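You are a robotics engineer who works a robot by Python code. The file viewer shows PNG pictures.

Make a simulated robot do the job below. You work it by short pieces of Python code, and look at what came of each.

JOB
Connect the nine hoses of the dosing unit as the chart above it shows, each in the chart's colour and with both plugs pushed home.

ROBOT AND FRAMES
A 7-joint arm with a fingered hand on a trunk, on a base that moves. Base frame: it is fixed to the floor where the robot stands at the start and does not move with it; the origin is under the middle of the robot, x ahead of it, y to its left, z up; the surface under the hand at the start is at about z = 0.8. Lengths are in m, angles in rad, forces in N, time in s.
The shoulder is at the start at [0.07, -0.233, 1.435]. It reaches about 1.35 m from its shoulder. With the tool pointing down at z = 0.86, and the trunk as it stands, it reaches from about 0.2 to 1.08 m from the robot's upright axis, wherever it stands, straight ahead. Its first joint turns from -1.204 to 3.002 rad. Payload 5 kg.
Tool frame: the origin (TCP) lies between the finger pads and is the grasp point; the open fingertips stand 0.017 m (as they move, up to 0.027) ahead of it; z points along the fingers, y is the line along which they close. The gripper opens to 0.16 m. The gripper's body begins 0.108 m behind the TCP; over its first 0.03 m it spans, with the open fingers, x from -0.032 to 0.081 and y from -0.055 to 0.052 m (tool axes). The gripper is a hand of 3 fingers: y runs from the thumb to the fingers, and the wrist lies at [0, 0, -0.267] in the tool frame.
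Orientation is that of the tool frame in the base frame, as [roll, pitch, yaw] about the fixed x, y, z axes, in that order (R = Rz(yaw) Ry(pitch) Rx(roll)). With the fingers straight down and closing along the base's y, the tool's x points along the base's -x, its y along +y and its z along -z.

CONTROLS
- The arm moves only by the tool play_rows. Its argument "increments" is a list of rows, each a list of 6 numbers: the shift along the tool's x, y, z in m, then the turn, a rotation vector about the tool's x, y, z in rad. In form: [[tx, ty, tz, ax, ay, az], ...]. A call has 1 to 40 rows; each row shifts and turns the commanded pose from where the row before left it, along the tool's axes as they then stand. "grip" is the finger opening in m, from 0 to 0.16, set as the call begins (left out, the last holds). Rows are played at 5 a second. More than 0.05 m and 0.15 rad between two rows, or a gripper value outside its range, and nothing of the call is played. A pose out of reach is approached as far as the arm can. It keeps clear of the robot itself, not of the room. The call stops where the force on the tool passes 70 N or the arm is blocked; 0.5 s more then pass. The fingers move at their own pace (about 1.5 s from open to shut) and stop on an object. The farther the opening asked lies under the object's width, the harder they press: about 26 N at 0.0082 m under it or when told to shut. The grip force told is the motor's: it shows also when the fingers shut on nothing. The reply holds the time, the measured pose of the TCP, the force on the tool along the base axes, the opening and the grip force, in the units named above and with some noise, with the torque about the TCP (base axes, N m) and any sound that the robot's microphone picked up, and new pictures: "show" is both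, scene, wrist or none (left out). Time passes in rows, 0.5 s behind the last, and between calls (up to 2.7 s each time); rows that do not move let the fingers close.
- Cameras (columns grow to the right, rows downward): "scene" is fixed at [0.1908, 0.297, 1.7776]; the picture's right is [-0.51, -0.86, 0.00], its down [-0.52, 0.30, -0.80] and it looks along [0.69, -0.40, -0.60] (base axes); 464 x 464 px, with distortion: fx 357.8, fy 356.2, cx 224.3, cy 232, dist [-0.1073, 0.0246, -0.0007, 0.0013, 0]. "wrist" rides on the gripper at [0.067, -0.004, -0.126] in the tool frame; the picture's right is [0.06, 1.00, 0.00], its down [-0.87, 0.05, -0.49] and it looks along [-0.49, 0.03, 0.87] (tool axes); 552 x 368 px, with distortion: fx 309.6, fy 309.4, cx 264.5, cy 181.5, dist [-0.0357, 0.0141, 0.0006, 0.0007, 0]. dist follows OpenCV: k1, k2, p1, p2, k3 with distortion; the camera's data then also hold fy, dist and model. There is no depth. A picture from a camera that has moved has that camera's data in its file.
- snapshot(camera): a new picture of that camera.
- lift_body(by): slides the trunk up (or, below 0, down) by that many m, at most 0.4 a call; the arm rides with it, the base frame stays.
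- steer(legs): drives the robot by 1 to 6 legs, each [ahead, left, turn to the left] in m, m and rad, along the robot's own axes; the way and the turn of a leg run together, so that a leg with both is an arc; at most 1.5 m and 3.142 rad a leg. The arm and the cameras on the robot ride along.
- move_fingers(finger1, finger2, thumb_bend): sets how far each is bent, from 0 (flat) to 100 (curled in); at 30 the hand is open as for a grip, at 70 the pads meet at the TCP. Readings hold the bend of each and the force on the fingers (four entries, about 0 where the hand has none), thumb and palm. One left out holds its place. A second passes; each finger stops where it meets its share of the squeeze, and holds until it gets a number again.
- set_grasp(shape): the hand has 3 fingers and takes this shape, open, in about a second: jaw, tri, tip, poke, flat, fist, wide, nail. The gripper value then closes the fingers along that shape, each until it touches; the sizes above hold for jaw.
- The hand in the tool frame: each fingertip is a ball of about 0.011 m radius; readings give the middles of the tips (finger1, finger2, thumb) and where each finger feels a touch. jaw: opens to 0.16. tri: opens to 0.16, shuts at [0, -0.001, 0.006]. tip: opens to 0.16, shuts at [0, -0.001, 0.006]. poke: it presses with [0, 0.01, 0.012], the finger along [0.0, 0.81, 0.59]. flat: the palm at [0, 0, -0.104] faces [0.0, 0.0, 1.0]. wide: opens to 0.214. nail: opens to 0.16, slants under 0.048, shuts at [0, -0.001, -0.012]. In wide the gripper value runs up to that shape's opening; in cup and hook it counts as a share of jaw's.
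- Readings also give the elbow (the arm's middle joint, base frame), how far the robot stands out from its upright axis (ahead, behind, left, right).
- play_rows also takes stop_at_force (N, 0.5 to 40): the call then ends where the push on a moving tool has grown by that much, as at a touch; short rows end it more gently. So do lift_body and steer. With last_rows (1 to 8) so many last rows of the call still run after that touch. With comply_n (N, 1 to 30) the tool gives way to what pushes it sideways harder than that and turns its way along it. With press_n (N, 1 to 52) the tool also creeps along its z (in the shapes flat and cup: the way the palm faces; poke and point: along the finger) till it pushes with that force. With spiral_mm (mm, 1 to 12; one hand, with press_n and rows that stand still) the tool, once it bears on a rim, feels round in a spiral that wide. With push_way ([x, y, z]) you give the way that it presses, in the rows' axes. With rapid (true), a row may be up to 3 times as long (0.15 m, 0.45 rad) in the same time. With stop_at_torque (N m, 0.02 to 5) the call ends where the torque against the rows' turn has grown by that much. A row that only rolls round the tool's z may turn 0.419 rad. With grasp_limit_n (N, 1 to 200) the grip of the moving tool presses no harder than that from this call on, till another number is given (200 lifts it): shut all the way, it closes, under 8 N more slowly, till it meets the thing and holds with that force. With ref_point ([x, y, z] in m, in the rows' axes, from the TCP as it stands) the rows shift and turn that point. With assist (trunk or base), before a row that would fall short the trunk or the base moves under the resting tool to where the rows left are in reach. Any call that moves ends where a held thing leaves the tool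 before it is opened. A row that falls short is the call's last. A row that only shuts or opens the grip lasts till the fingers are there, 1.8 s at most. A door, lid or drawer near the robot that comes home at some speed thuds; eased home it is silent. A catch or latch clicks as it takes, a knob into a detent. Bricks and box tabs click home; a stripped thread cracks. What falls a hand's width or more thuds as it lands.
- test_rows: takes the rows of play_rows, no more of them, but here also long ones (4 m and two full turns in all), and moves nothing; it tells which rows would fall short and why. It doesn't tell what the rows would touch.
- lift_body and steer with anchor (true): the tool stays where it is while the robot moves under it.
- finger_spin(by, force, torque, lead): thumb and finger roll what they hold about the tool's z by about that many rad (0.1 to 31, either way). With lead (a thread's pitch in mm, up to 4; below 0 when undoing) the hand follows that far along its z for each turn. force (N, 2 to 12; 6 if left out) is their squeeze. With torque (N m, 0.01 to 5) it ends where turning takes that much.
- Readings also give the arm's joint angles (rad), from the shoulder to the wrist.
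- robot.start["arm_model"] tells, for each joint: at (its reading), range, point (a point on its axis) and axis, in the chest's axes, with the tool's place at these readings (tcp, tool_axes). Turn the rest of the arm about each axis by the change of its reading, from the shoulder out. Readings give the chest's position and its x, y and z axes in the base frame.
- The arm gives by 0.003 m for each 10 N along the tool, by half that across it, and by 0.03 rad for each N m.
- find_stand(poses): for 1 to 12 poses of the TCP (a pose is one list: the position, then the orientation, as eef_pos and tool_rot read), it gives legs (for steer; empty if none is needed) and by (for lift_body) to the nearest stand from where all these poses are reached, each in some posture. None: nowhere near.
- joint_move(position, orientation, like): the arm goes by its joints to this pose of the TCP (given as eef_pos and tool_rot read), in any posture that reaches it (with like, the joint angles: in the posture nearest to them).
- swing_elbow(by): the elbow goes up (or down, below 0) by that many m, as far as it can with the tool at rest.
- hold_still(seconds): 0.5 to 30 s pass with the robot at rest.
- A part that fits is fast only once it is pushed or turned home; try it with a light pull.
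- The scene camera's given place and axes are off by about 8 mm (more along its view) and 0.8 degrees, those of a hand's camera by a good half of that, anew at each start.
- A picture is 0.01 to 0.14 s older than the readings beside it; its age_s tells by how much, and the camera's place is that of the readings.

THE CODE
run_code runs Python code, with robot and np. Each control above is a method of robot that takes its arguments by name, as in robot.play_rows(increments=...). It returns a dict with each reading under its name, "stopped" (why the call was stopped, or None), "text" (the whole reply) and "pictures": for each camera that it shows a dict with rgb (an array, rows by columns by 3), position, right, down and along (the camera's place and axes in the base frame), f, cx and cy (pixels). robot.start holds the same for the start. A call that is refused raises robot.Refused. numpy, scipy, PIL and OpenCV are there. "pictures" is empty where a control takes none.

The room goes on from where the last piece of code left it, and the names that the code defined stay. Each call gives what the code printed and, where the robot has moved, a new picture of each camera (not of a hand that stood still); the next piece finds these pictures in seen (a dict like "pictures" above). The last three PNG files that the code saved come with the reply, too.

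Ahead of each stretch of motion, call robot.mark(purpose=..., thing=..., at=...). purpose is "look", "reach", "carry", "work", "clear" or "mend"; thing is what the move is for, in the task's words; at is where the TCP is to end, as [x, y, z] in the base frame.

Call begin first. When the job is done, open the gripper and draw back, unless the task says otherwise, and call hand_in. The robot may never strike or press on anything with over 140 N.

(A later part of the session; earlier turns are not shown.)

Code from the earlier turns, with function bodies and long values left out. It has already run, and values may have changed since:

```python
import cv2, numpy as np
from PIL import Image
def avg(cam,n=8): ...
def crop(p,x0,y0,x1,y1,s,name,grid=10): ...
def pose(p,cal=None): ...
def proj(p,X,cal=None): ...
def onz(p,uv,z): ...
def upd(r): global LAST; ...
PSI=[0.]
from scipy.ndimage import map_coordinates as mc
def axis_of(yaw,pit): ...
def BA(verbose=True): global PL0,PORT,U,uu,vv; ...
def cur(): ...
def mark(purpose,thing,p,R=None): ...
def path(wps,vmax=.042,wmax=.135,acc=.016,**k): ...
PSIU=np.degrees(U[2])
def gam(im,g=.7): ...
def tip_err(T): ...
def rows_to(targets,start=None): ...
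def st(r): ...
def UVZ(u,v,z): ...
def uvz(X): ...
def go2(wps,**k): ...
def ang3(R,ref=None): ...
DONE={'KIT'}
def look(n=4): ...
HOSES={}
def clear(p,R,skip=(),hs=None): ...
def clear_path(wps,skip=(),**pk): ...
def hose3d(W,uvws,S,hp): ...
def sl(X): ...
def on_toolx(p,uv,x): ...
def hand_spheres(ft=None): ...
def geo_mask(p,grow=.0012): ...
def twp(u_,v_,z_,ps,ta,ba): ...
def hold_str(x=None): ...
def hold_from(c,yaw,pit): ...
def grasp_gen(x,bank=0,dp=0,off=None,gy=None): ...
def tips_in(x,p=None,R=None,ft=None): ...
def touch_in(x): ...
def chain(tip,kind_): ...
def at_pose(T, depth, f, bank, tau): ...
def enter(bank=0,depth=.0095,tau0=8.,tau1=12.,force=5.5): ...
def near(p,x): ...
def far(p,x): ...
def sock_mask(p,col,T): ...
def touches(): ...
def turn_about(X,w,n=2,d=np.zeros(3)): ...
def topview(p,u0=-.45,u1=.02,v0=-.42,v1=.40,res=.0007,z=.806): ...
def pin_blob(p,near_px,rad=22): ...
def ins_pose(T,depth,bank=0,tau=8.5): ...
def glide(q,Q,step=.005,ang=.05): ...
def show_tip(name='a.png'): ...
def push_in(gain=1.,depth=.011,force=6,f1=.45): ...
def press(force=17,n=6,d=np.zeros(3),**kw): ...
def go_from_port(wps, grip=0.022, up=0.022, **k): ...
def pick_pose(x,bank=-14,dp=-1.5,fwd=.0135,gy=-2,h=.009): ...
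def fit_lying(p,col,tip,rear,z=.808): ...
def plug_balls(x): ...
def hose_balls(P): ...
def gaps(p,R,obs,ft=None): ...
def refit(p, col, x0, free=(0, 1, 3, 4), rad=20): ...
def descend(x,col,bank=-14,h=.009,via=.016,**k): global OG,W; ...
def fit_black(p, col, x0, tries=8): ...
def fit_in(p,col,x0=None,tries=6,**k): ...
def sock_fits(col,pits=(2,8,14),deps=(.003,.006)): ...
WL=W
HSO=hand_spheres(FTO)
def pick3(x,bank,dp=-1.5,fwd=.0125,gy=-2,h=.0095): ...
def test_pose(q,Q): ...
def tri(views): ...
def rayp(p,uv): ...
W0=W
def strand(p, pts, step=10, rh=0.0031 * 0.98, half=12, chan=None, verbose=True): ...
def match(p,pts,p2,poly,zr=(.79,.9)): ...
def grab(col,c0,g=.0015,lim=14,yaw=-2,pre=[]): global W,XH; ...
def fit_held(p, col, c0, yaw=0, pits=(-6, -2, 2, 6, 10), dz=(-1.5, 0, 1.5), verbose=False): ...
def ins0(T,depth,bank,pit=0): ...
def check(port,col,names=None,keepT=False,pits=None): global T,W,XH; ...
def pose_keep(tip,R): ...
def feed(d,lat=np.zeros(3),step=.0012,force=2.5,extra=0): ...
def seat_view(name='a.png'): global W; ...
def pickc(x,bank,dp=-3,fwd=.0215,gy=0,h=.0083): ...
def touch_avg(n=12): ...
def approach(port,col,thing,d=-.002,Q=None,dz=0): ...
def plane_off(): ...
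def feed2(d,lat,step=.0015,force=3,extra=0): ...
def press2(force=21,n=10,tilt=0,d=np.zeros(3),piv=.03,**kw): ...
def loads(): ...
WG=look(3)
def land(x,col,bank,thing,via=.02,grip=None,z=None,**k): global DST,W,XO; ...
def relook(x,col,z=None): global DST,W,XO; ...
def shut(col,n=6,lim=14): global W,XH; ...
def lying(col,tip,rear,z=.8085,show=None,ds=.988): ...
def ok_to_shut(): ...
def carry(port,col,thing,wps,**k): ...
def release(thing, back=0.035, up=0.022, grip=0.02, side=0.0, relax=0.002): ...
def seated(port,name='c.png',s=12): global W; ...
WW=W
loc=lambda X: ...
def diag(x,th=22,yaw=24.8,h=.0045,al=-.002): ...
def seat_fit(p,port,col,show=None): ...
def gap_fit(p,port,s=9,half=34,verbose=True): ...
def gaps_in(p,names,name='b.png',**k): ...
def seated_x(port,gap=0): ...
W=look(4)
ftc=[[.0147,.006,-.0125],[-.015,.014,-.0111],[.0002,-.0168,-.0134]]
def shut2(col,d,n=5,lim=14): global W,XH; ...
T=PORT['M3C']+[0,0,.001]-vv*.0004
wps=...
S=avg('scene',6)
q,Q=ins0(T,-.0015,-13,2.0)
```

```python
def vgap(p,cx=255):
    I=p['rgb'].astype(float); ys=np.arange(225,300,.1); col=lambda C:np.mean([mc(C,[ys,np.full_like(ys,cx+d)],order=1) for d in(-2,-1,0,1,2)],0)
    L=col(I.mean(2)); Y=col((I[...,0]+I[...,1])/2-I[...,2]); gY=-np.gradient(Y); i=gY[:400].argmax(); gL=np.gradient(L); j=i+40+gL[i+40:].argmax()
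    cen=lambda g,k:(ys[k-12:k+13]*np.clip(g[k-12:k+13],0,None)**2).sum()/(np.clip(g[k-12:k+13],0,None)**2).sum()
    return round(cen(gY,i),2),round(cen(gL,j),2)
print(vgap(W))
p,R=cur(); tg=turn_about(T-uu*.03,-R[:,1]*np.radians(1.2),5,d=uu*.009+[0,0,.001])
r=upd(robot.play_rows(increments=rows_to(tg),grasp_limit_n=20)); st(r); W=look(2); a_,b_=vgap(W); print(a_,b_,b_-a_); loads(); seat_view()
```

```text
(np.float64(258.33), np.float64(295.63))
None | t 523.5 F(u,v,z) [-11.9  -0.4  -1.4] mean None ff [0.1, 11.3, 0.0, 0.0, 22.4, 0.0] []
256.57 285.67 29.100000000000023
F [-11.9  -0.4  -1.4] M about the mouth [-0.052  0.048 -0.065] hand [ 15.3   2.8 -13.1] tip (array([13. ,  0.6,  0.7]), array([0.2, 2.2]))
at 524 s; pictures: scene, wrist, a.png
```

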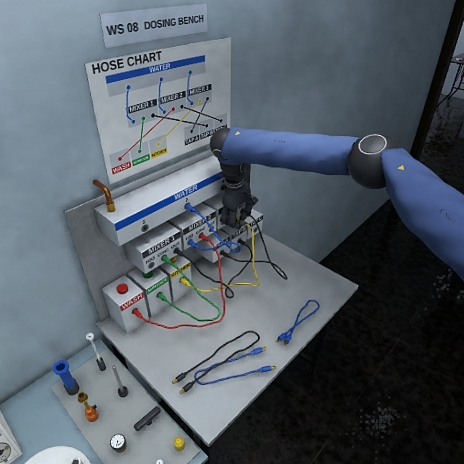

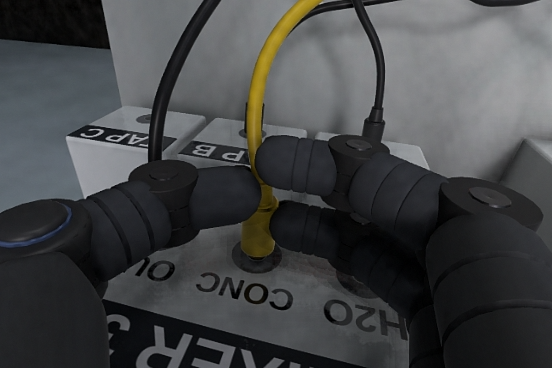

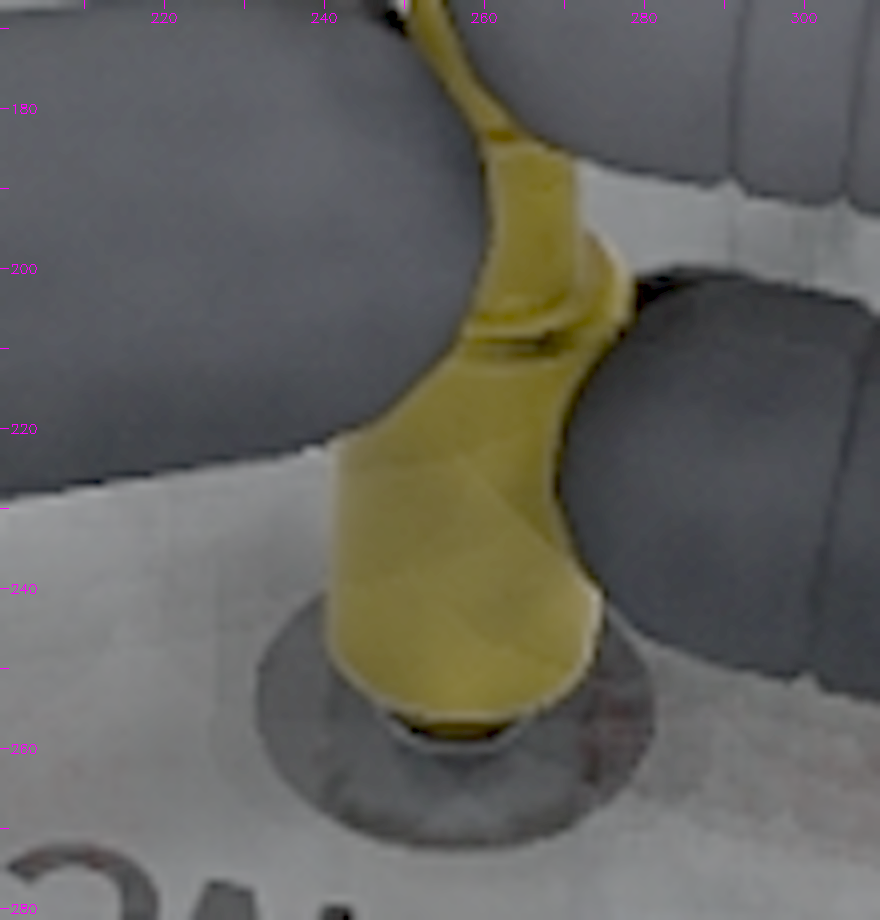

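```python
def vgap(p,cx=256):
    I=p['rgb'].astype(float); ys=np.arange(225,300,.1); col=lambda C:np.mean([mc(C,[ys,np.full_like(ys,cx+d)],order=1) for d in(-2,-1,0,1,2)],0)
    L=col(I.mean(2)); Y=col((I[...,0]+I[...,1])/2-I[...,2]); gY=-np.gradient(Y); i=gY[:400].argmax(); gL=np.gradient(L); j=i+50+gL[i+50:i+190].argmax()
    cen=lambda g,k:(ys[k-12:k+13]*np.clip(g[k-12:k+13],0,None)**2).sum()/(np.clip(g[k-12:k+13],0,None)**2).sum()
    return round(cen(gY,i),2),round(cen(gL,j),2)
a_,b_=vgap(W); print(a_,b_,round(b_-a_,2)); LOG=[]; ims=[]
for k,d in enumerate([.002,.0012,.001,.001,.001,.001,.001]):
    R=cur()[1]; row=[float(x) for x in R.T@(uu*d)]; row=rows_to([(cur()[0]+uu*d,R)])
    r=upd(robot.play_rows(increments=row)); W=look(2); a_,b_=vgap(W); F=np.dot(r['wrist_force'],uu); LOG.append(W)
    print(k,'px',round(b_-a_,2),'gap~',round((b_-a_-7.7)/1.48,2),'F',round(F,1),r.get('heard',''),r['stopped'],tip_err(T)[0]); ims.append(gam(crop(W,226,225,286,280,5,None,grid=0),.5))
    if r.get('heard') or r['stopped'] or F<-26: break
Image.fromarray(np.hstack(ims[-4:])).save('a.png')
```

```text
256.47 273.07 16.6
0 px 15.48 gap~ 5.26 F -14.5  None [13.9  0.1  0.3]
1 px 11.27 gap~ 2.41 F -13.4  None [16.  -1.5 -0.8]
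2 px 10.98 gap~ 2.22 F -10.5 snap None [16.4 -1.4 -0.7]
at 525 s; pictures: scene, wrist, a.png
```

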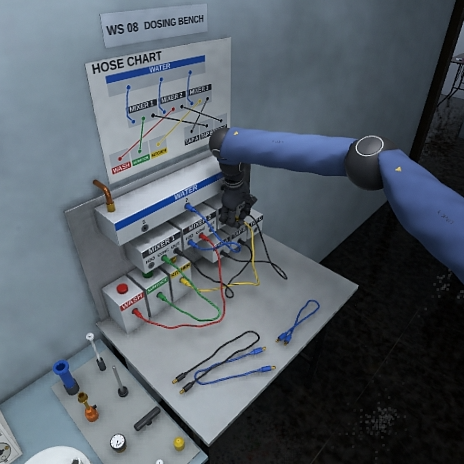

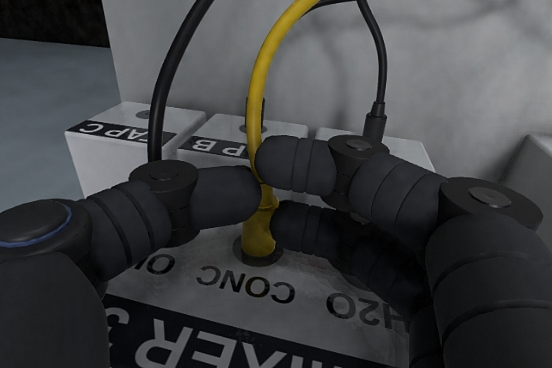

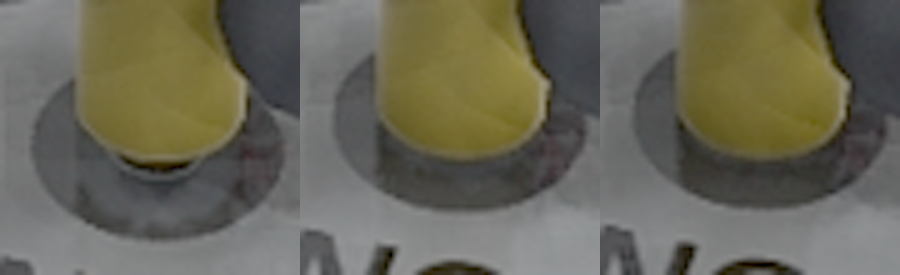

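```python
W=look(8); WS=W; a_,b_=vgap(W); print('at snap',round(b_-a_,2)); g1,im1=gap_fit(W,'M3C',half=40,s=7)
ok=press2(22,6,grasp_limit_n=20); loads(); W=look(8); a_,b_=vgap(W); print('home',round(b_-a_,2)); g2,im2=gap_fit(W,'M3C',half=40,s=7)
Image.fromarray(np.hstack([im1,im2])).save('a.png'); gaps_in(W,['TB','TA','M3O'],'b.png',half=28,s=7)
```

```text
at snap 10.92
M3C gap mm 1.47 view angle 45 dist 0.15 edges 37 35 res 0.16 [ 1.5  1.3  1.5 -0.2 -0.5 -0.1]
None | t 526.4 F(u,v,z) [-22.9   2.    1.9] mean [-18.84, -3.22, 0.54] ff [0.0, 13.5, 0.0, 0.0, 29.9, 0.0] []
  moved [1.2 0.3 1.4] [None, [-14.3, 6.8, -3.3], [-28.9, -5.1, -1.9]] (5, 'palm-water')
F [-19.    2.    0.5] M about the mouth [ 0.03   0.127 -0.05 ] hand [ 15.2   2.8 -13.1] tip (array([17.6, -1.2,  0.6]), array([0.1, 2.2]))
home 9.25
M3C gap mm 0.46 view angle 46 dist 0.15 edges 38 34 res 0.25 [ 1.3  0.5  0.5 -0.3 -0.9  0.7]
TB gap mm -3.17 view angle 67 dist 0.27 edges 27 19 res 0.12 [ 1.3  1.2 -3.2 -0.7 -1.1  0.2]
TA gap mm -1.99 view angle 67 dist 0.27 edges 10 38 res 0.19 [ 3.2  3.2 -2.  -1.5  2.3 -0. ]
M3O failed IndexError('index -1 is out of bounds for axis 0 with size 0')
at 526 s; pictures: scene, wrist, a.png, b.png
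```

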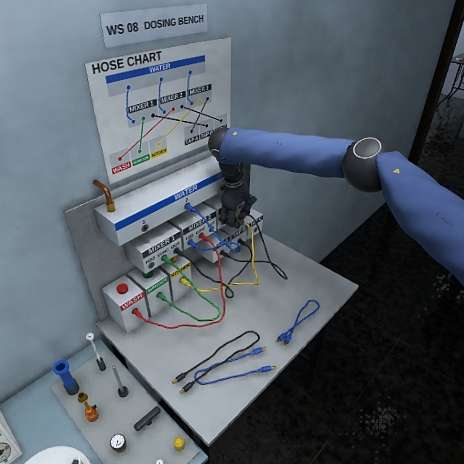

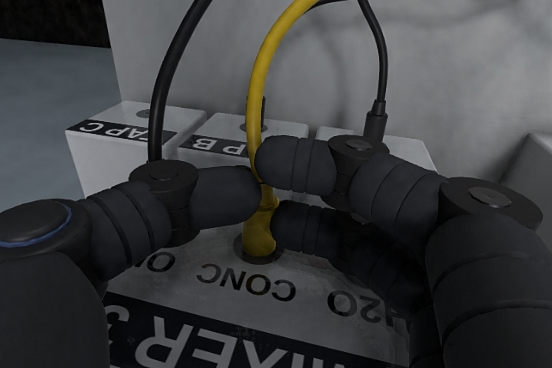

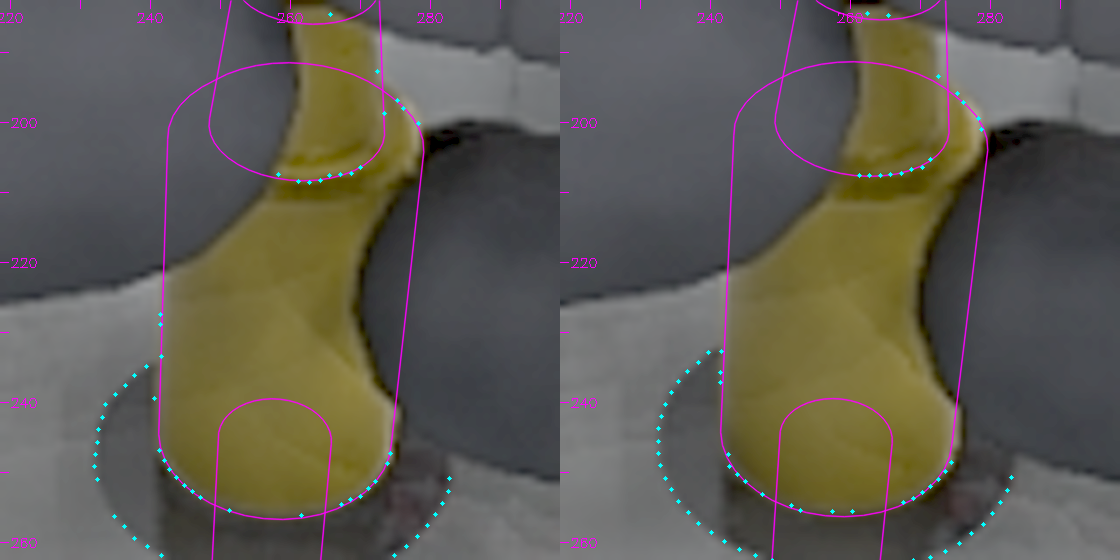

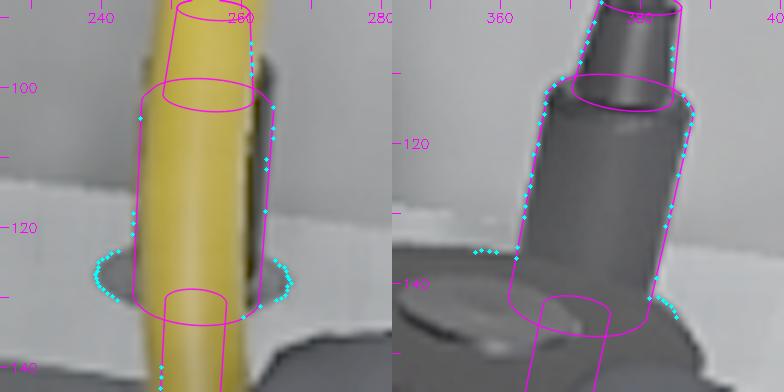

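```python
DONE.add('M3C'); release('yellow hose plug in Mixer 3 C',side=.008); W=look(8); WM3=W
gaps_in(W,['M3C','M3O'],'a.png',half=40,s=7); gaps_in(W,['TB','TA'],'b.png',half=28,s=9)
```

```text
None | t 528.5 F(u,v,z) [ 0.2 -0.2 -0.3] mean None ff [0.1, 0.1, 0.0, 0.0, 0.0, 0.0] []
M3C gap mm -0.38 view angle 44 dist 0.2 edges 46 38 res 0.2 [ 0.8  0.3 -0.4 -0.3 -0.5 -1.2]
M3O gap mm 0.21 view angle 48 dist 0.21 edges 19 14 res 0.11 [ 1.   0.6  0.2 -0.4 -0.4  0.1]
TB gap mm 0.97 view angle 64 dist 0.31 edges 32 33 res 0.13 [ 1.1  1.1  1.  -1.1 -1.  -0. ]
TA failed IndexError('index -1 is out of bounds for axis 0 with size 0')
at 529 s; pictures: scene, wrist, a.png, b.png
```

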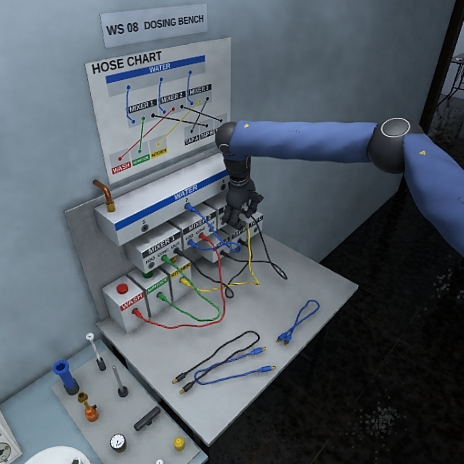

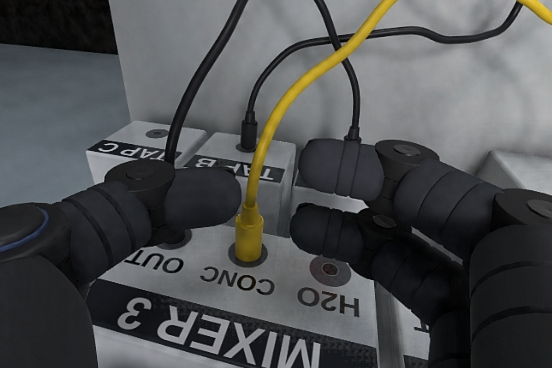

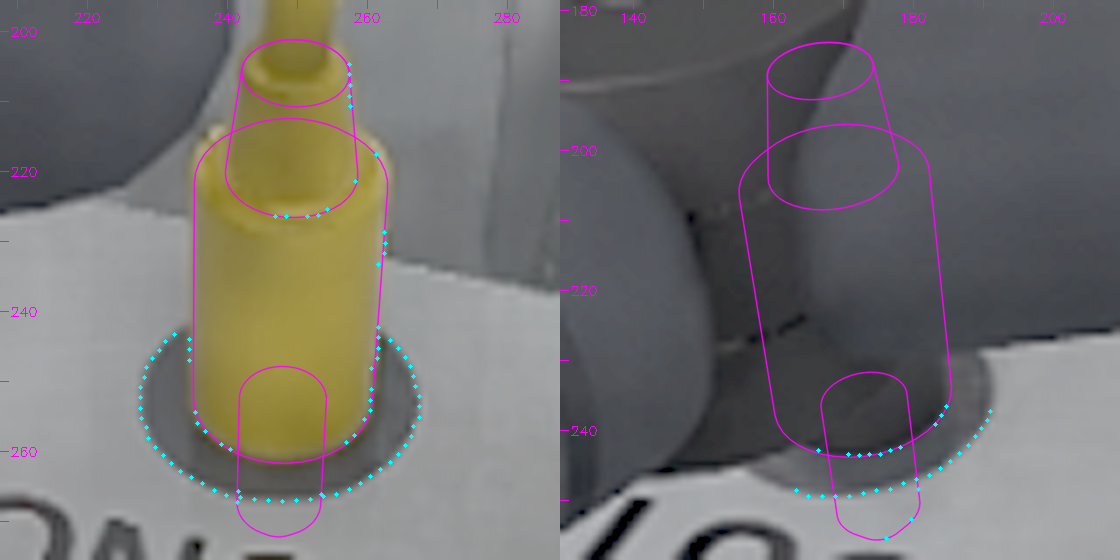

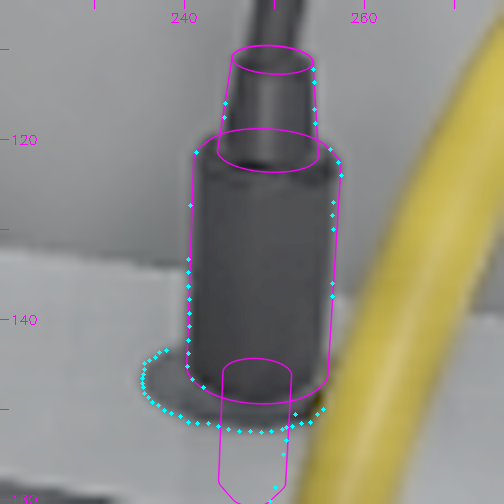

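```python
for k,v in list(globals().items()):
    if isinstance(v,dict) and 'rgb' in v and v['rgb'].shape[1]==552:
        try:
            Rr,t=pose(v); vis=[]
            for n in('KIT','SURF','M2H','W2','M1O','M1C','WASH'):
                d=PORT[n]-t; q=proj(v,PORT[n])[0]
                if d@Rr[:,2]>.05 and 10<q[0]<540 and 10<q[1]<360 and np.linalg.norm(d)<.36: vis.append((n,round(np.linalg.norm(d),2),q.round().tolist()))
            print(k,uvz(t),'tcp' in v,vis)
        except Exception as e: print(k,e)
```

```text
W [-0.1401 -0.1264  1.1595] True []
W0 [-0.1421  0.1576  1.096 ] True [('KIT', np.float64(0.26), [319.0, 173.0]), ('SURF', np.float64(0.26), [434.0, 244.0]), ('M2H', np.float64(0.19), [129.0, 224.0]), ('M1O', np.float64(0.17), [205.0, 292.0])]
W1 [-0.1871  0.0879  0.9589] False [('KIT', np.float64(0.2), [63.0, 152.0]), ('SURF', np.float64(0.23), [216.0, 198.0]), ('WASH', np.float64(0.29), [308.0, 224.0])]
W2 [-0.1878  0.088   0.9582] False [('KIT', np.float64(0.2), [61.0, 154.0]), ('SURF', np.float64(0.23), [215.0, 199.0]), ('WASH', np.float64(0.29), [306.0, 225.0])]
W3 [-0.1878  0.088   0.9583] False [('KIT', np.float64(0.2), [61.0, 154.0]), ('SURF', np.float64(0.23), [215.0, 199.0]), ('WASH', np.float64(0.29), [306.0, 225.0])]
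W4 [-0.1878  0.088   0.9583] False [('KIT', np.float64(0.2), [61.0, 154.0]), ('SURF', np.float64(0.23), [215.0, 199.0]), ('WASH', np.float64(0.29), [306.0, 225.0])]
W5 [-0.1878  0.088   0.9582] False [('KIT', np.float64(0.2), [61.0, 154.0]), ('SURF', np.float64(0.23), [215.0, 199.0]), ('WASH', np.float64(0.29), [306.0, 225.0])]
W6 [-0.1399  0.1134  0.888 ] False [('SURF', np.float64(0.16), [278.0, 309.0]), ('WASH', np.float64(0.23), [392.0, 256.0])]
W7 [-0.1355  0.1152  0.8673] False [('SURF', np.float64(0.16), [298.0, 353.0]), ('WASH', np.float64(0.23), [412.0, 284.0])]
raw [-0.1348  0.1167  0.8678] False [('SURF', np.float64(0.16), [296.0, 353.0]), ('WASH', np.float64(0.23), [412.0, 283.0])]
W8 [-0.1286 -0.0283  1.1279] True [('KIT', np.float64(0.3), [325.0, 141.0]), ('SURF', np.float64(0.36), [414.0, 128.0]), ('M2H', np.float64(0.18), [355.0, 260.0]), ('M1O', np.float64(0.21), [444.0, 237.0]), ('M1C', np.float64(0.25), [508.0, 220.0])]
W9 [-0.1427  0.1165  0.8925] False [('SURF', np.float64(0.17), [266.0, 305.0]), ('WASH', np.float64(0.23), [382.0, 253.0])]
W10 [-0.1629  0.1151  0.9482] False [('KIT', np.float64(0.18), [291.0, 179.0]), ('SURF', np.float64(0.19), [457.0, 83.0])]
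W11 [-0.1492  0.1147  0.9583] False [('KIT', np.float64(0.17), [286.0, 177.0]), ('SURF', np.float64(0.19), [459.0, 75.0])]
W12 [-0.1365  0.115   0.9567] False [('KIT', np.float64(0.15), [279.0, 173.0]), ('SURF', np.float64(0.18), [467.0, 61.0])]
W13 [-0.132   0.1146  0.9567] False [('KIT', np.float64(0.15), [277.0, 170.0]), ('SURF', np.float64(0.17), [470.0, 56.0])]
W14 [-0.1263  0.1155  0.9578] False [('KIT', np.float64(0.15), [271.0, 165.0]), ('SURF', np.float64(0.17), [470.0, 46.0])]
W15 [-0.127   0.1147  0.9572] False [('KIT', np.float64(0.15), [271.0, 164.0]), ('SURF', np.float64(0.17), [469.0, 46.0])]
W16 [-0.1295  0.1126  0.9579] False [('KIT', np.float64(0.15), [275.0, 163.0]), ('SURF', np.float64(0.17), [469.0, 47.0])]
W2_ [-0.1426 -0.0897  0.9684] True []
WL [-0.1129  0.1343  1.131 ] True [('KIT', np.float64(0.27), [304.0, 118.0]), ('SURF', np.float64(0.28), [427.0, 142.0]), ('M2H', np.float64(0.18), [160.0, 205.0]), ('M1O', np.float64(0.16), [266.0, 235.0]), ('M1C', np.float64(0.16), [369.0, 264.0])]
W1_ [-0.192  -0.0583  1.0004] True []
WG [-0.1429  0.2016  1.1558] True [('KIT', np.float64(0.32), [256.0, 149.0]), ('SURF', np.float64(0.31), [353.0, 170.0]), ('M2H', np.float64(0.25), [118.0, 214.0]), ('M1O', np.float64(0.21), [191.0, 237.0]), ('M1C', np.float64(0.2), [261.0, 260.0]), ('WASH', np.float64(0.32), [468.0, 195.0])]
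WW [-0.1395  0.3288  1.0151] True [('SURF', np.float64(0.23), [115.0, 220.0]), ('WASH', np.float64(0.19), [260.0, 252.0])]
WM2C [-0.1044 -0.0295  1.1292] True [('KIT', np.float64(0.3), [325.0, 119.0]), ('SURF', np.float64(0.35), [416.0, 111.0]), ('M2H', np.float64(0.17), [355.0, 227.0]), ('M1O', np.float64(0.2), [449.0, 209.0]), ('M1C', np.float64(0.24), [515.0, 197.0])]
WR [-0.1363 -0.0428  1.1556] True [('KIT', np.float64(0.33), [321.0, 137.0]), ('M2H', np.float64(0.21), [342.0, 234.0]), ('M1O', np.float64(0.24), [419.0, 220.0]), ('M1C', np.float64(0.28), [475.0, 209.0])]
WY [-0.2805 -0.0541  0.9655] True []
WS [-0.1071 -0.1392  1.1315] True []
WM3 [-0.1401 -0.1264  1.1595] True []
at 529 s; pictures: none, as the robot has not moved
```

```python
Image.fromarray(np.vstack([np.hstack([gam(WL['rgb'],.7),gam(WG['rgb'],.7)]),np.hstack([gam(WW['rgb'],.7),gam(W0['rgb'],.7)])])).save('a.png')
ims=[]
for nm,p_,ports_ in(('WL',WL,['KIT','SURF']),('WG',WG,['KIT','SURF','M1C','M1O']),('WW',WW,['SURF','WASH']),('W0',W0,['KIT','SURF'])):
    for n in ports_:
        try: print(nm,end=' '); ims.append(gap_fit(p_,n,half=28,s=6)[1])
        except Exception as e: print(n,'failed')
while len(ims)%4: ims.append(ims[0]*0)
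Image.fromarray(np.vstack([np.hstack(ims[i:i+4]) for i in range(0,len(ims),4)])).save('b.png')
```

```text
WL KIT gap mm 0.81 view angle 66 dist 0.27 edges 45 34 res 0.14 [ 1.6  0.3  0.8  0.2  0.6 -0.2]
WL SURF gap mm 1.32 view angle 66 dist 0.28 edges 46 51 res 0.13 [1.1 0.3 1.3 0.3 0.8 0.1]
WG KIT gap mm 0.95 view angle 64 dist 0.32 edges 24 15 res 0.12 [ 0.8 -0.2  1.   0.2  0.1 -0.1]
WG SURF failed
WG M1C gap mm 0.67 view angle 44 dist 0.2 edges 46 61 res 0.16 [ 0.8 -0.7  0.7  0.4  0.9  0.6]
WG M1O gap mm 0.71 view angle 48 dist 0.21 edges 37 19 res 0.15 [ 1.  -0.5  0.7  0.1  0.4 -0. ]
WW SURF failed
WW WASH gap mm -0.38 view angle 44 dist 0.19 edges 46 61 res 0.17 [ 0.3 -0.9 -0.4  0.2  0.4  0.1]
W0 KIT failed
W0 SURF failed
at 529 s; pictures: a.png, b.png
```

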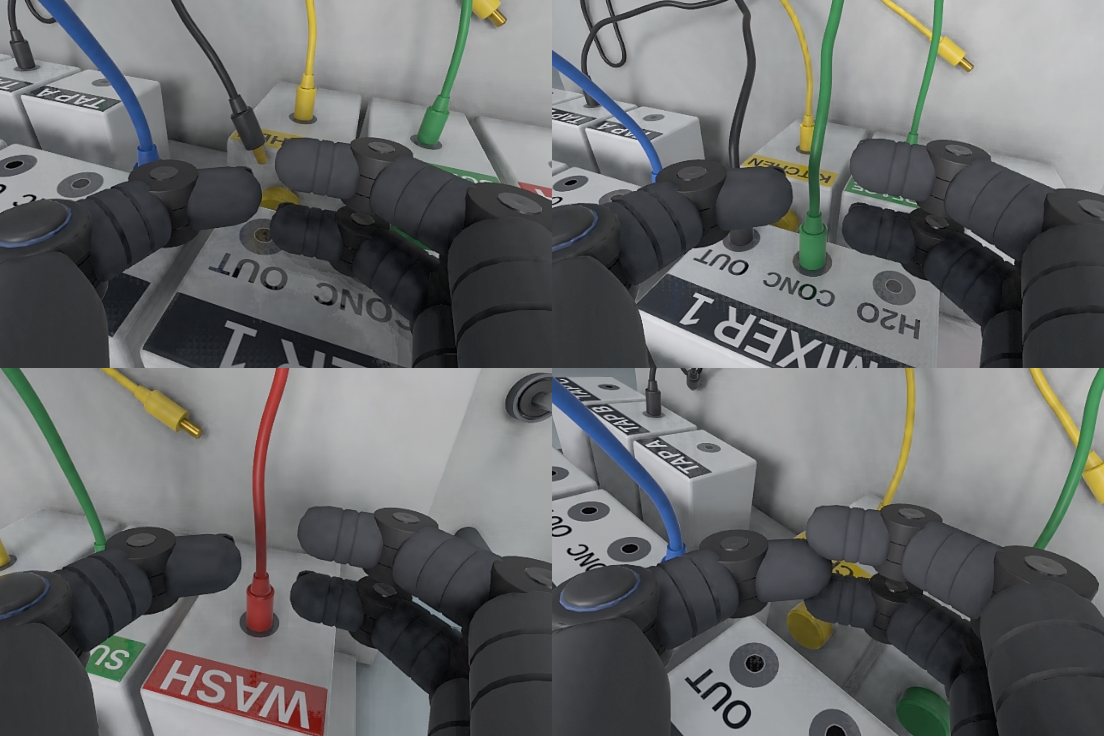

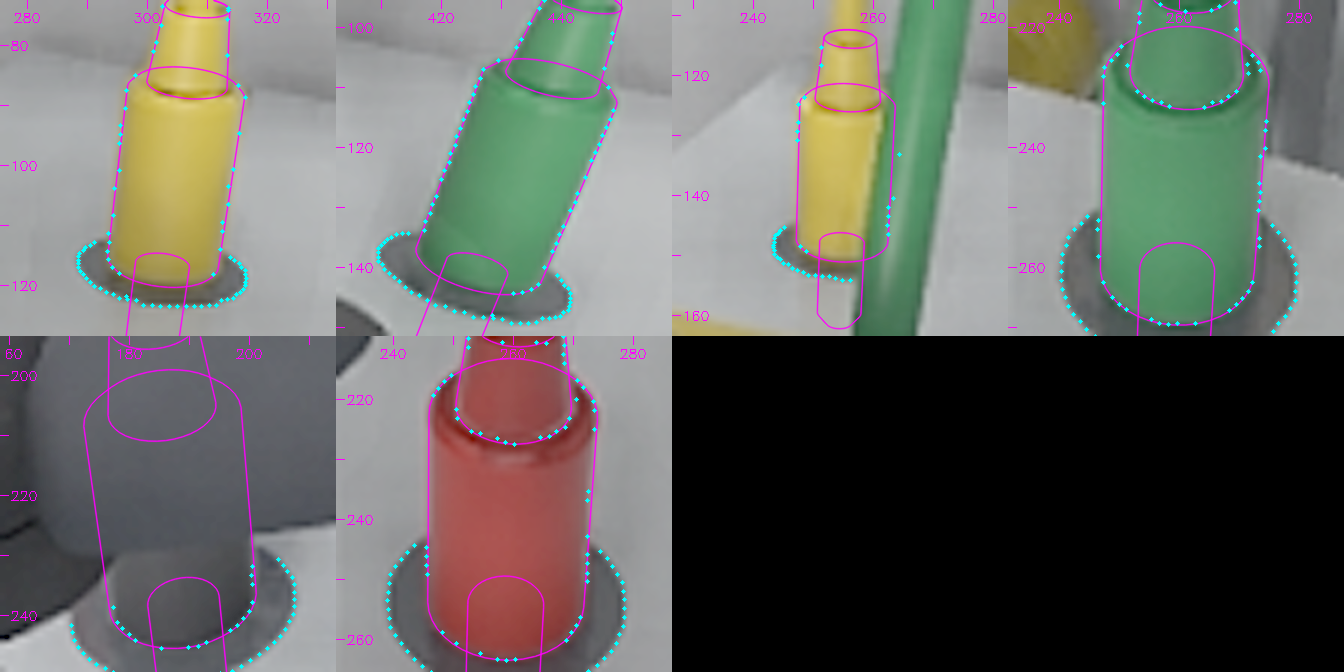

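```python
S=avg('scene',8); Image.fromarray(gam(topview(S),.7)).save('b.png'); Image.fromarray(gam(crop(S,190,195,310,310,8,None),.7)).save('c.png')
yS=[(246,221),(253,228),(255,245),(254,265),(257,283),(250,285),(235,286),(210,290),(195,287)]
yl=hose3d(W,[(252,185),(268,128),(300,88),(345,50),(388,5)],S,yS[:5])
k1=hose3d(W,[(172,150),(185,105),(215,55),(243,3)],S,[(250,215),(258,225),(264,243),(270,262),(285,277)])
HOSES['yel']=[(-.037,-.16,1.027)]+[tuple(q) for q in yl]+[(-.2,-.08,.87),(-.15,-.01,.86),(-.09,.07,.87),(-.037,.1,.885)]
HS=HSO; G=UVZ(-.283,.305,.816)
wps=[(UVZ(-.2,-.125,1.075),22,4,-6),(UVZ(-.325,-.04,1.03),55,3,0),(UVZ(-.325,.17,.93),95,2,0),(G+[0,0,.05],105,0,-2)]
print(clear_path(wps)); rows,poses=path(wps); print(len(rows),robot.test_rows(increments=rows)['text'][:60])
```

```text
(252, 185) [-0.0602 -0.156   1.0414] 2.5
(268, 128) [-0.0885 -0.1507  1.0384] 0.2
(300, 88) [-0.1092 -0.1382  1.0465] 0.2
(345, 50) [-0.1249 -0.1249  1.0557] 0.2
(388, 5) [-0.1376 -0.1149  1.051 ] 0.1
(172, 150) [-0.0561 -0.2117  1.014 ] 0.1
(185, 105) [-0.0815 -0.205   1.0062] 0.1
(215, 55) [-0.1079 -0.1897  0.9978] 0.1
(243, 3) [-0.1314 -0.1845  0.9659] 0.1
(20, {'table': (54, 'f1', 19), 'unit': (50, 'palm-water', 0), 'plugs': (35, 'th-M3C', 0), 'blue': (44, 'palm', 11), 'K2': (140, 'th', 12), 'grn': (98, 'th', 14), 'K1': (55, 'th', 0), 'red': (85, 'f2', 0), 'yel': (-5, 'f1', 1)})
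20 every row is in reach
fingertips at the last pose, as now be
at 529 s; pictures: scene, wrist, b.png, c.png
```

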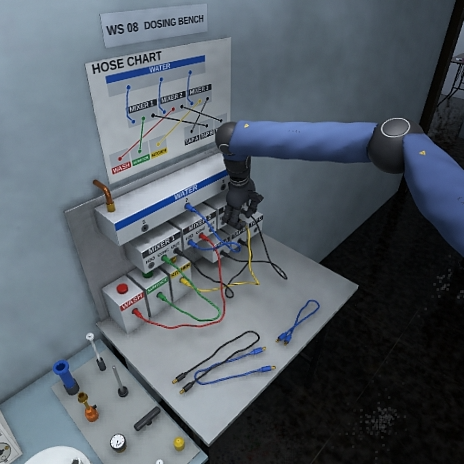

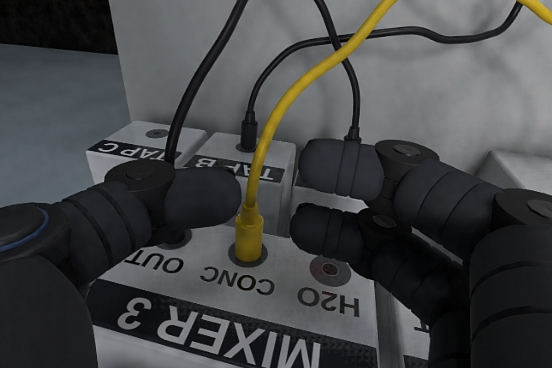

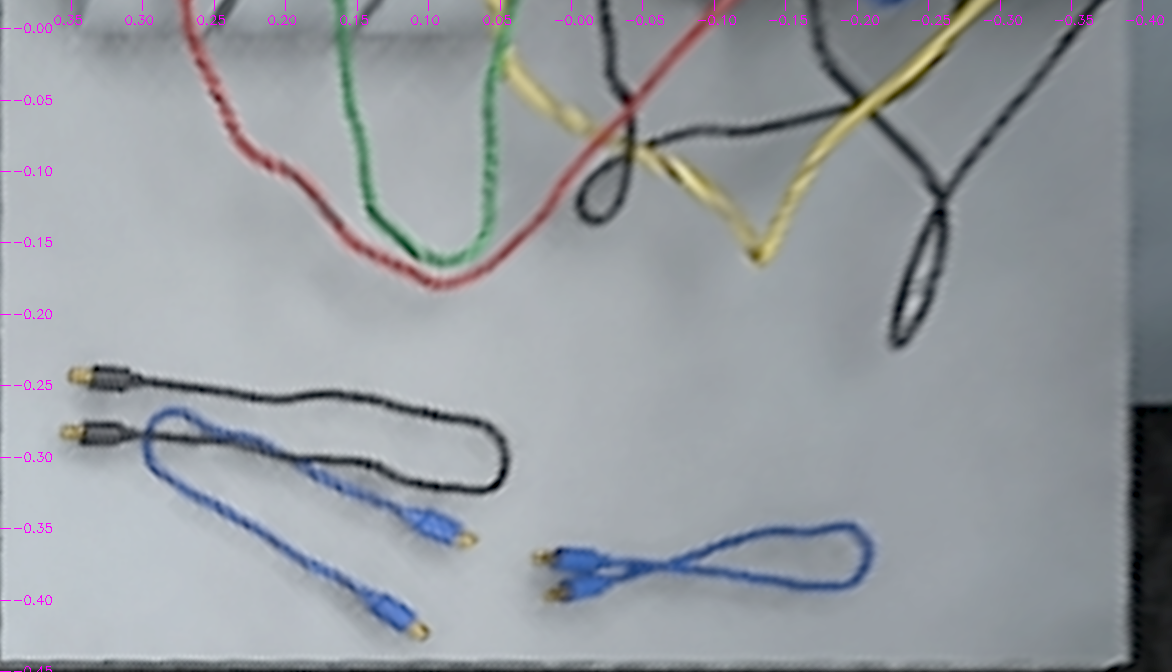

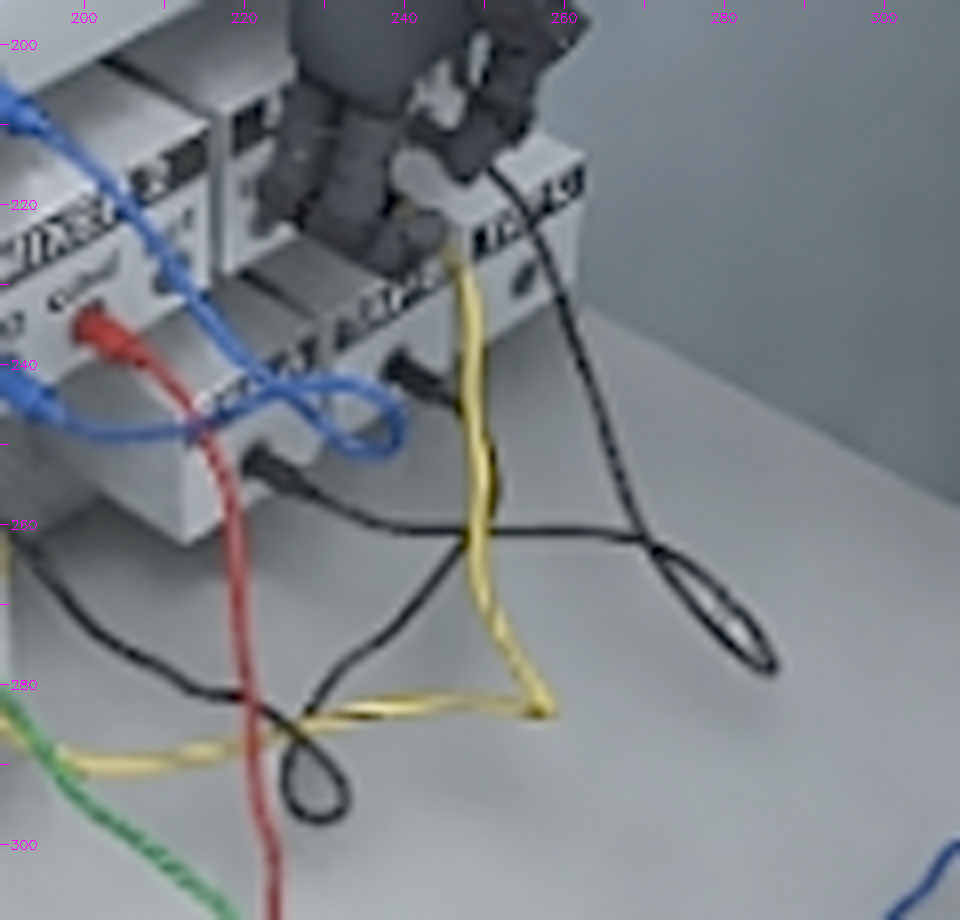

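```python
yS=[(241,221),(246,226),(249,235),(249,260),(251,272),(258,283)]
yl=hose3d(W,[(252,185),(268,128),(300,88),(345,50),(388,5)],S,yS)
hose3d(W,[(525,2),(538,10),(550,20)],S,[(258,283),(248,282),(232,284),(215,289),(200,290),(192,286)])
for z in(.88,.92,.96,1.0,1.04): print(z,[uvz(onz(S,[q],z))[:2].round(3).tolist() for q in [(249,260),(251,272),(258,283),(248,282),(232,284),(215,289),(200,290)]])
_=strand(W,[(252,185),(258,150),(268,128),(300,88),(345,50),(388,5)],step=20,chan=2,half=14)
S12=avg('scene',16)
_=strand(S12,[(247,228),(249,235),(249,260),(251,272),(256,280)],step=6,chan=2,half=4)
_=strand(S12,[(254,283),(248,282),(232,284),(215,289),(200,290)],step=6,chan=2,half=4)
```

```text
(252, 185) [-0.0461 -0.1612  1.0206] 0.2
(268, 128) [-0.0749 -0.1571  1.0065] 0.1
(300, 88) [-0.0966 -0.143   1.0003] 0.1
(345, 50) [-0.1142 -0.1238  0.9827] 0.1
(388, 5) [-0.1351 -0.1032  0.9414] 0.1
(525, 2) [-0.142  -0.0081  0.883 ] 0.2
(538, 10) [-0.1379  0.0015  0.8838] 0.4
(550, 20) [-0.1324  0.0124  0.882 ] 0.1
0.88 [[-0.102, -0.145], [-0.149, -0.102], [-0.203, -0.077], [-0.174, -0.056], [-0.141, -0.01], [-0.116, 0.048], [-0.082, 0.087]]
0.92 [[-0.129, -0.111], [-0.175, -0.069], [-0.226, -0.045], [-0.199, -0.025], [-0.167, 0.018], [-0.143, 0.074], [-0.111, 0.111]]
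0.96 [[-0.157, -0.076], [-0.201, -0.036], [-0.25, -0.013], [-0.224, 0.005], [-0.193, 0.047], [-0.17, 0.1], [-0.14, 0.135]]
1.0 [[-0.185, -0.041], [-0.226, -0.003], [-0.273, 0.018], [-0.248, 0.036], [-0.219, 0.076], [-0.197, 0.126], [-0.168, 0.16]]
1.04 [[-0.213, -0.007], [-0.252, 0.029], [-0.296, 0.05], [-0.273, 0.067], [-0.245, 0.104], [-0.224, 0.152], [-0.197, 0.184]]
[253. 181.] 11.1 [-0.0488 -0.1609  1.0207] 58 30
[257. 162.] 11.7 [-0.0622 -0.1584  1.0221] 41 36
[264. 143.] 11.8 [-0.071  -0.1567  1.0176] 28 30
[271. 125.] 11.3 [-0.0765 -0.1561  1.005 ] 26 13
[281. 107.] 11.7 [-0.0866 -0.1513  1.0044] 41 28
[293.  91.] 11.6 [-0.0936 -0.1466  0.9975] 38 33
[308.  77.] 11.6 [-0.1001 -0.1403  0.9911] 35 35
[324.  66.] 11.6 [-0.106  -0.133   0.9863] 27 41
[341.  54.] 14.7 [-0.1178 -0.1258  1.0191] 14 14
[354.  39.] 15.3 [-0.1242 -0.1216  1.0211] 24 31
[368.  25.] 10.4 [-0.1245 -0.1128  0.95  ] 46 21
[381.   9.] 11.1 [-0.1332 -0.1082  0.9575] 43 43
[247. 232.] 2.0 [-0.1779 -0.0339  1.1151] 39 36
[248. 238.] 4.9 [-0.5069  0.3636  1.5023] 22 34
[250. 244.] 1.5 [-0.022  -0.2432  0.8559] 35 23
[250. 250.] 4.0 [-0.4666  0.3093  1.4256] 60 26
[250. 256.] 4.0 [-0.4706  0.3134  1.4184] 59 24
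[249. 262.] 5.3 [-0.5363  0.3956  1.5016] 31 28
[250. 268.] 3.8 [-0.4657  0.3054  1.3847] 30 23
[251. 274.] 1.6 [-0.1211 -0.139   0.8266] 21 22
[250. 282.] 2.5 [-0.3466  0.1506  1.1522] 19 21
[244. 282.] 3.8 [-0.4697  0.322   1.3662] 20 18
[238. 284.] 1.3 [ 0.0431 -0.2557  0.5666] 42 42
[232. 284.] 1.2 [ 0.1286 -0.3081  0.4642] 52 50
[227. 286.] 5.8 [-0.5468  0.4439  1.5055] 10 39
[221. 288.] 2.6 [-0.3168  0.2215  1.1656] 25 16
[215. 290.] 1.9 [-0.1547  0.0851  0.9349] 28 15
[209. 290.] 3.2 [-0.3795  0.3164  1.2771] 15 32
at 529 s; pictures: none, as the robot has not moved
```

```python
HOSES['yel']=[(-.037,-.16,1.027),(-.075,-.157,1.008),(-.097,-.143,1.0),(-.114,-.124,.983),(-.135,-.103,.945),(-.165,-.088,.905),(-.21,-.07,.885),(-.175,-.052,.883),(-.141,-.008,.883),(-.116,.048,.88),(-.082,.087,.88),(-.037,.1,.885)]
HOSES['K1']=[(-.037,-.1,.888),(-.069,-.11,.883),(-.105,-.129,.886),(-.123,-.143,.888),(-.175,-.185,.885),(-.26,-.175,.875),(-.18,-.18,.91),(-.131,-.185,.966),(-.108,-.19,.995),(-.08,-.205,1.008),(-.037,-.21,1.027)]
print(clear_path(wps)); mark('reach','black hose plug for Tap C',G)
r=go2(wps,settle=1); W=look(4); Image.fromarray(gam(crop(W,100,0,440,300,3.3,None),.7)).save('a.png')
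```

```text
(20, {'table': (54, 'f1', 19), 'unit': (50, 'palm-water', 0), 'plugs': (35, 'th-M3C', 0), 'blue': (44, 'palm', 11), 'K2': (140, 'th', 12), 'grn': (98, 'th', 14), 'K1': (52, 'th', 0), 'red': (85, 'f2', 0), 'yel': (40, 'th', 0)})
21 rows; err mm [ 0.6  4.8 -1.2] ang [104.8   0.3  -2. ] | None t 533.6 F [0.0, -1.3, -0.6] ff [0.0, 0.0, 0.0, 0.1, 0.1, 0.0]
at 534 s; pictures: scene, wrist, a.png
```

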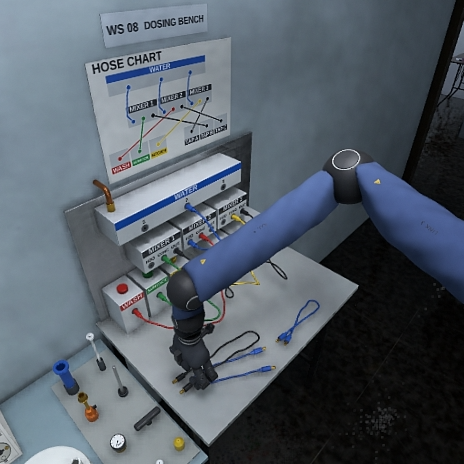

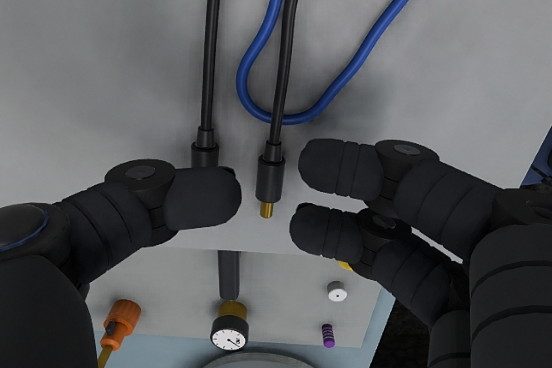

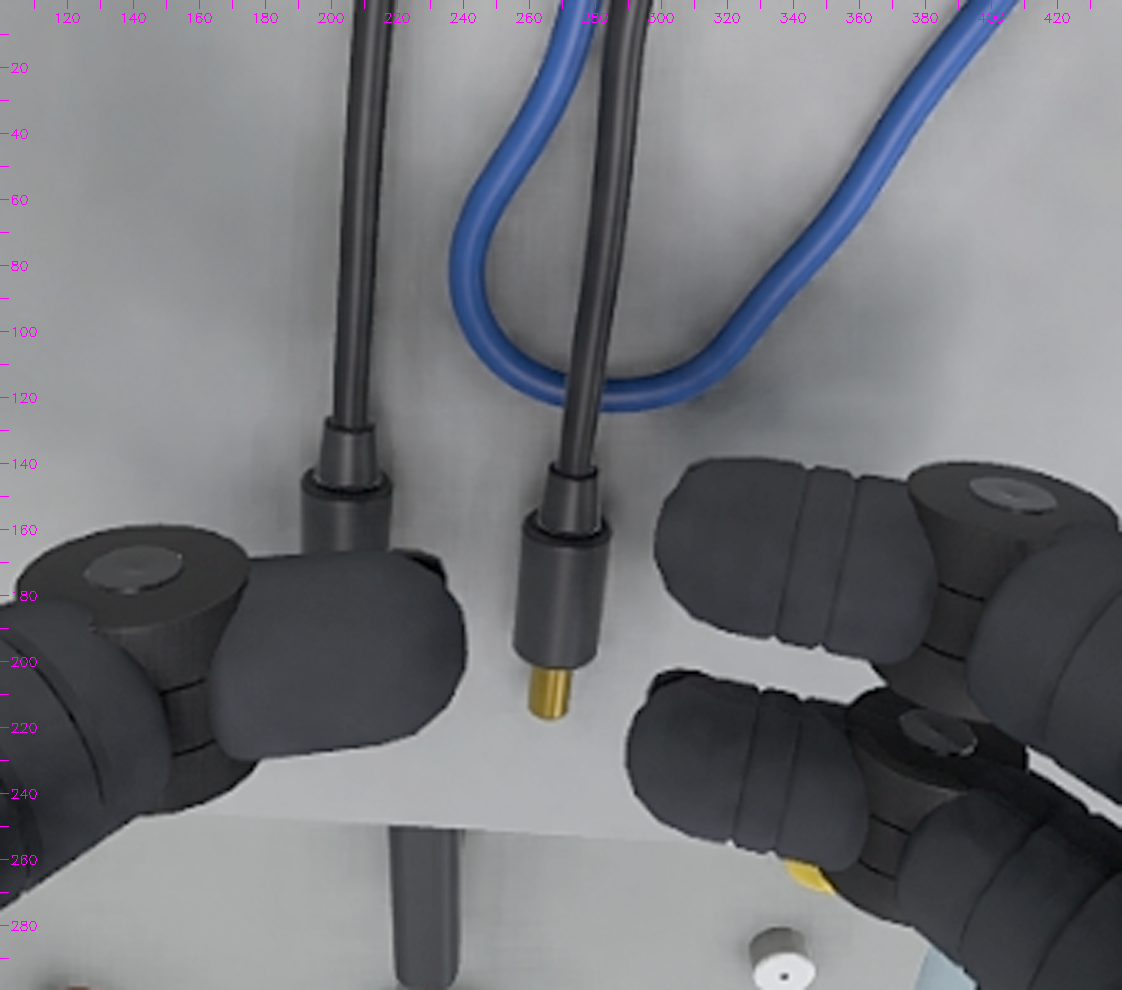

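```python
XK=lying('K',(266,214),(274,143),show='b.png')
A_,B_=onz(W,[(206,130),(205,147)],.808); a=(B_-A_)/np.linalg.norm(B_-A_); XK2=np.r_[A_+a*.0236,np.arctan2(a[1],a[0]),0]; print(uvz(XK2[:3]),np.degrees(XK2[3])-PSIU)
b3=onz(W,[(245,95),(260,112),(280,119),(300,118),(315,108),(335,85),(355,58)],.8031)
a=axis_of(XK[3],0); l=np.cross([0,0,1.],a); FR=np.stack([a,l,[0,0,1.]],1); print(((b3-XK[:3])@FR*1000).round(1),((XK2[:3]-XK[:3])@FR*1000).round(1))
obs={'twin':plug_balls(XK2),'b3':hose_balls(b3)}
fto=[[.0147,.0183,-.0125],[-.0148,.0194,-.0117],[.0007,-.0202,-.013]]
for b in(-6,-3,0,3):
    G,Rg=pickc(XK,b,dp=-1.5,h=.0072,fwd=.0218); print(b,gaps(G,Rg,obs,fto),gaps(G,Rg,obs,ftc)['b3'])
```

```text
K [-0.2814  0.3327  0.8079] rel 87.7 pitch -0.6 scale 0.989 fit 0.17 85 89
[-0.2423  0.3283  0.808 ] 84.1493445136087
[[-46.3 -17.6  -4.8]
 [-37.8  -8.9  -4.8]
 [-34.9   2.4  -4.8]
 [-36.5  13.3  -4.8]
 [-42.9  20.6  -4.8]
 [-56.   28.9  -4.8]
 [-70.1  36.2  -4.8]] [ -2.8 -39.2   0.1]
-6 {'twin': (np.float64(-0.2), 'th'), 'b3': (np.float64(-2.8), 'f1'), 'table': (np.float64(2.2), 'f2')} (np.float64(-2.3), 'f1')
-3 {'twin': (np.float64(-2.0), 'th'), 'b3': (np.float64(-1.9), 'f1'), 'table': (np.float64(3.2), 'f2')} (np.float64(-1.9), 'f1')
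0 {'twin': (np.float64(-3.7), 'th'), 'b3': (np.float64(-1.0), 'f1'), 'table': (np.float64(4.3), 'f2')} (np.float64(-1.5), 'f1')
3 {'twin': (np.float64(-5.7), 'th'), 'b3': (np.float64(-0.1), 'f1'), 'table': (np.float64(3.3), 'th')} (np.float64(-1.1), 'f1')
at 534 s; pictures: b.png
```

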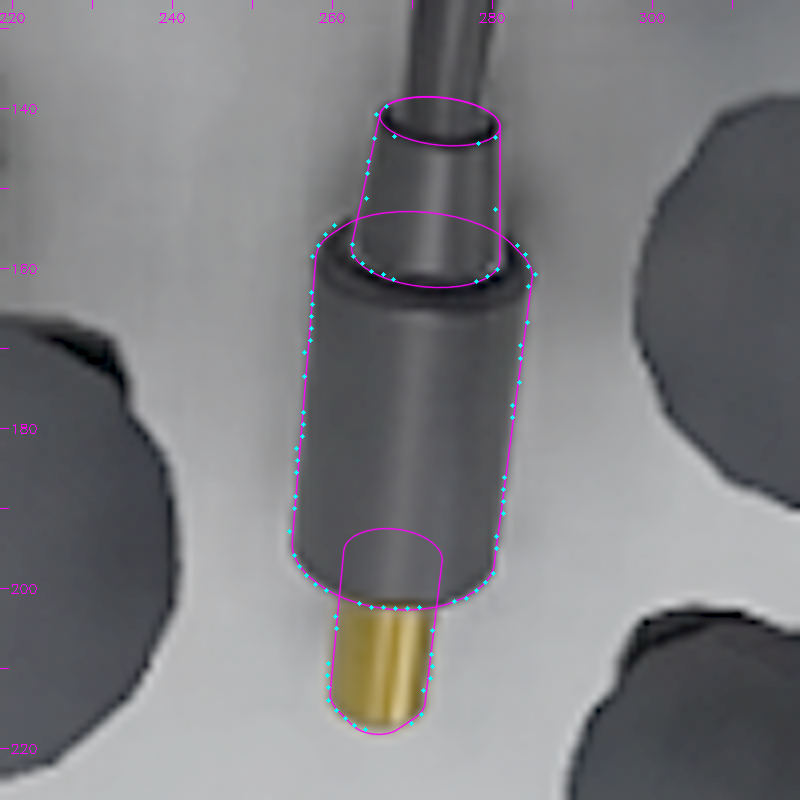

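```python
G,Rg=grasp_gen(XK,-5,-3,[.0222,-.002,-.0078],0); print(gaps(G,Rg,obs,fto),tips_in(XK,G,Rg,fto)); a=ang3(Rg,PSI[0]); mark('reach','black hose plug for Tap C',G,Rg)
r=go2([(G-Rg[:,2]*.02,)+a,(G,)+a],kw=dict(grip=.016),vmax=.016,acc=.007,settle=1); DS=.985; relook(XK,'K'); print(ok_to_shut())
```

```text
{'twin': (np.float64(0.3), 'th'), 'b3': (np.float64(-1.4), 'f1'), 'table': (np.float64(2.6), 'f2')} {'rear': [-36.9, 20.9, 6.0], 'front': [-7.4, 21.9, 5.1], 'thumb': [-22.9, -17.4, 9.9]}
7 rows; err mm [-1.7 -0.9  1.7] ang [103.6  -1.   -5.1] | None t 535.2 F [-1.4, -1.8, 6.3] ff [0.1, 0.1, 0.0, 0.0, 2.3, 0.0] 
fit 123.5 0.17 105 112 hold (array([23.1, -1.8, -6.9]), array([-0.3,  3.2]))
on the table: scale 0.995 [-0.2834  0.3337  0.808 ] pitch -0.8 (array([24.1, -1.7, -8. ]), array([-0.3,  3.2])) {'rear': [-39.1, 20.6, 7.2], 'front': [-9.1, 21.3, 5.7], 'thumb': [-23.3, -16.6, 11.4]}
h at thumb 9.3
False
at 535 s; pictures: scene, wrist, a.png
```

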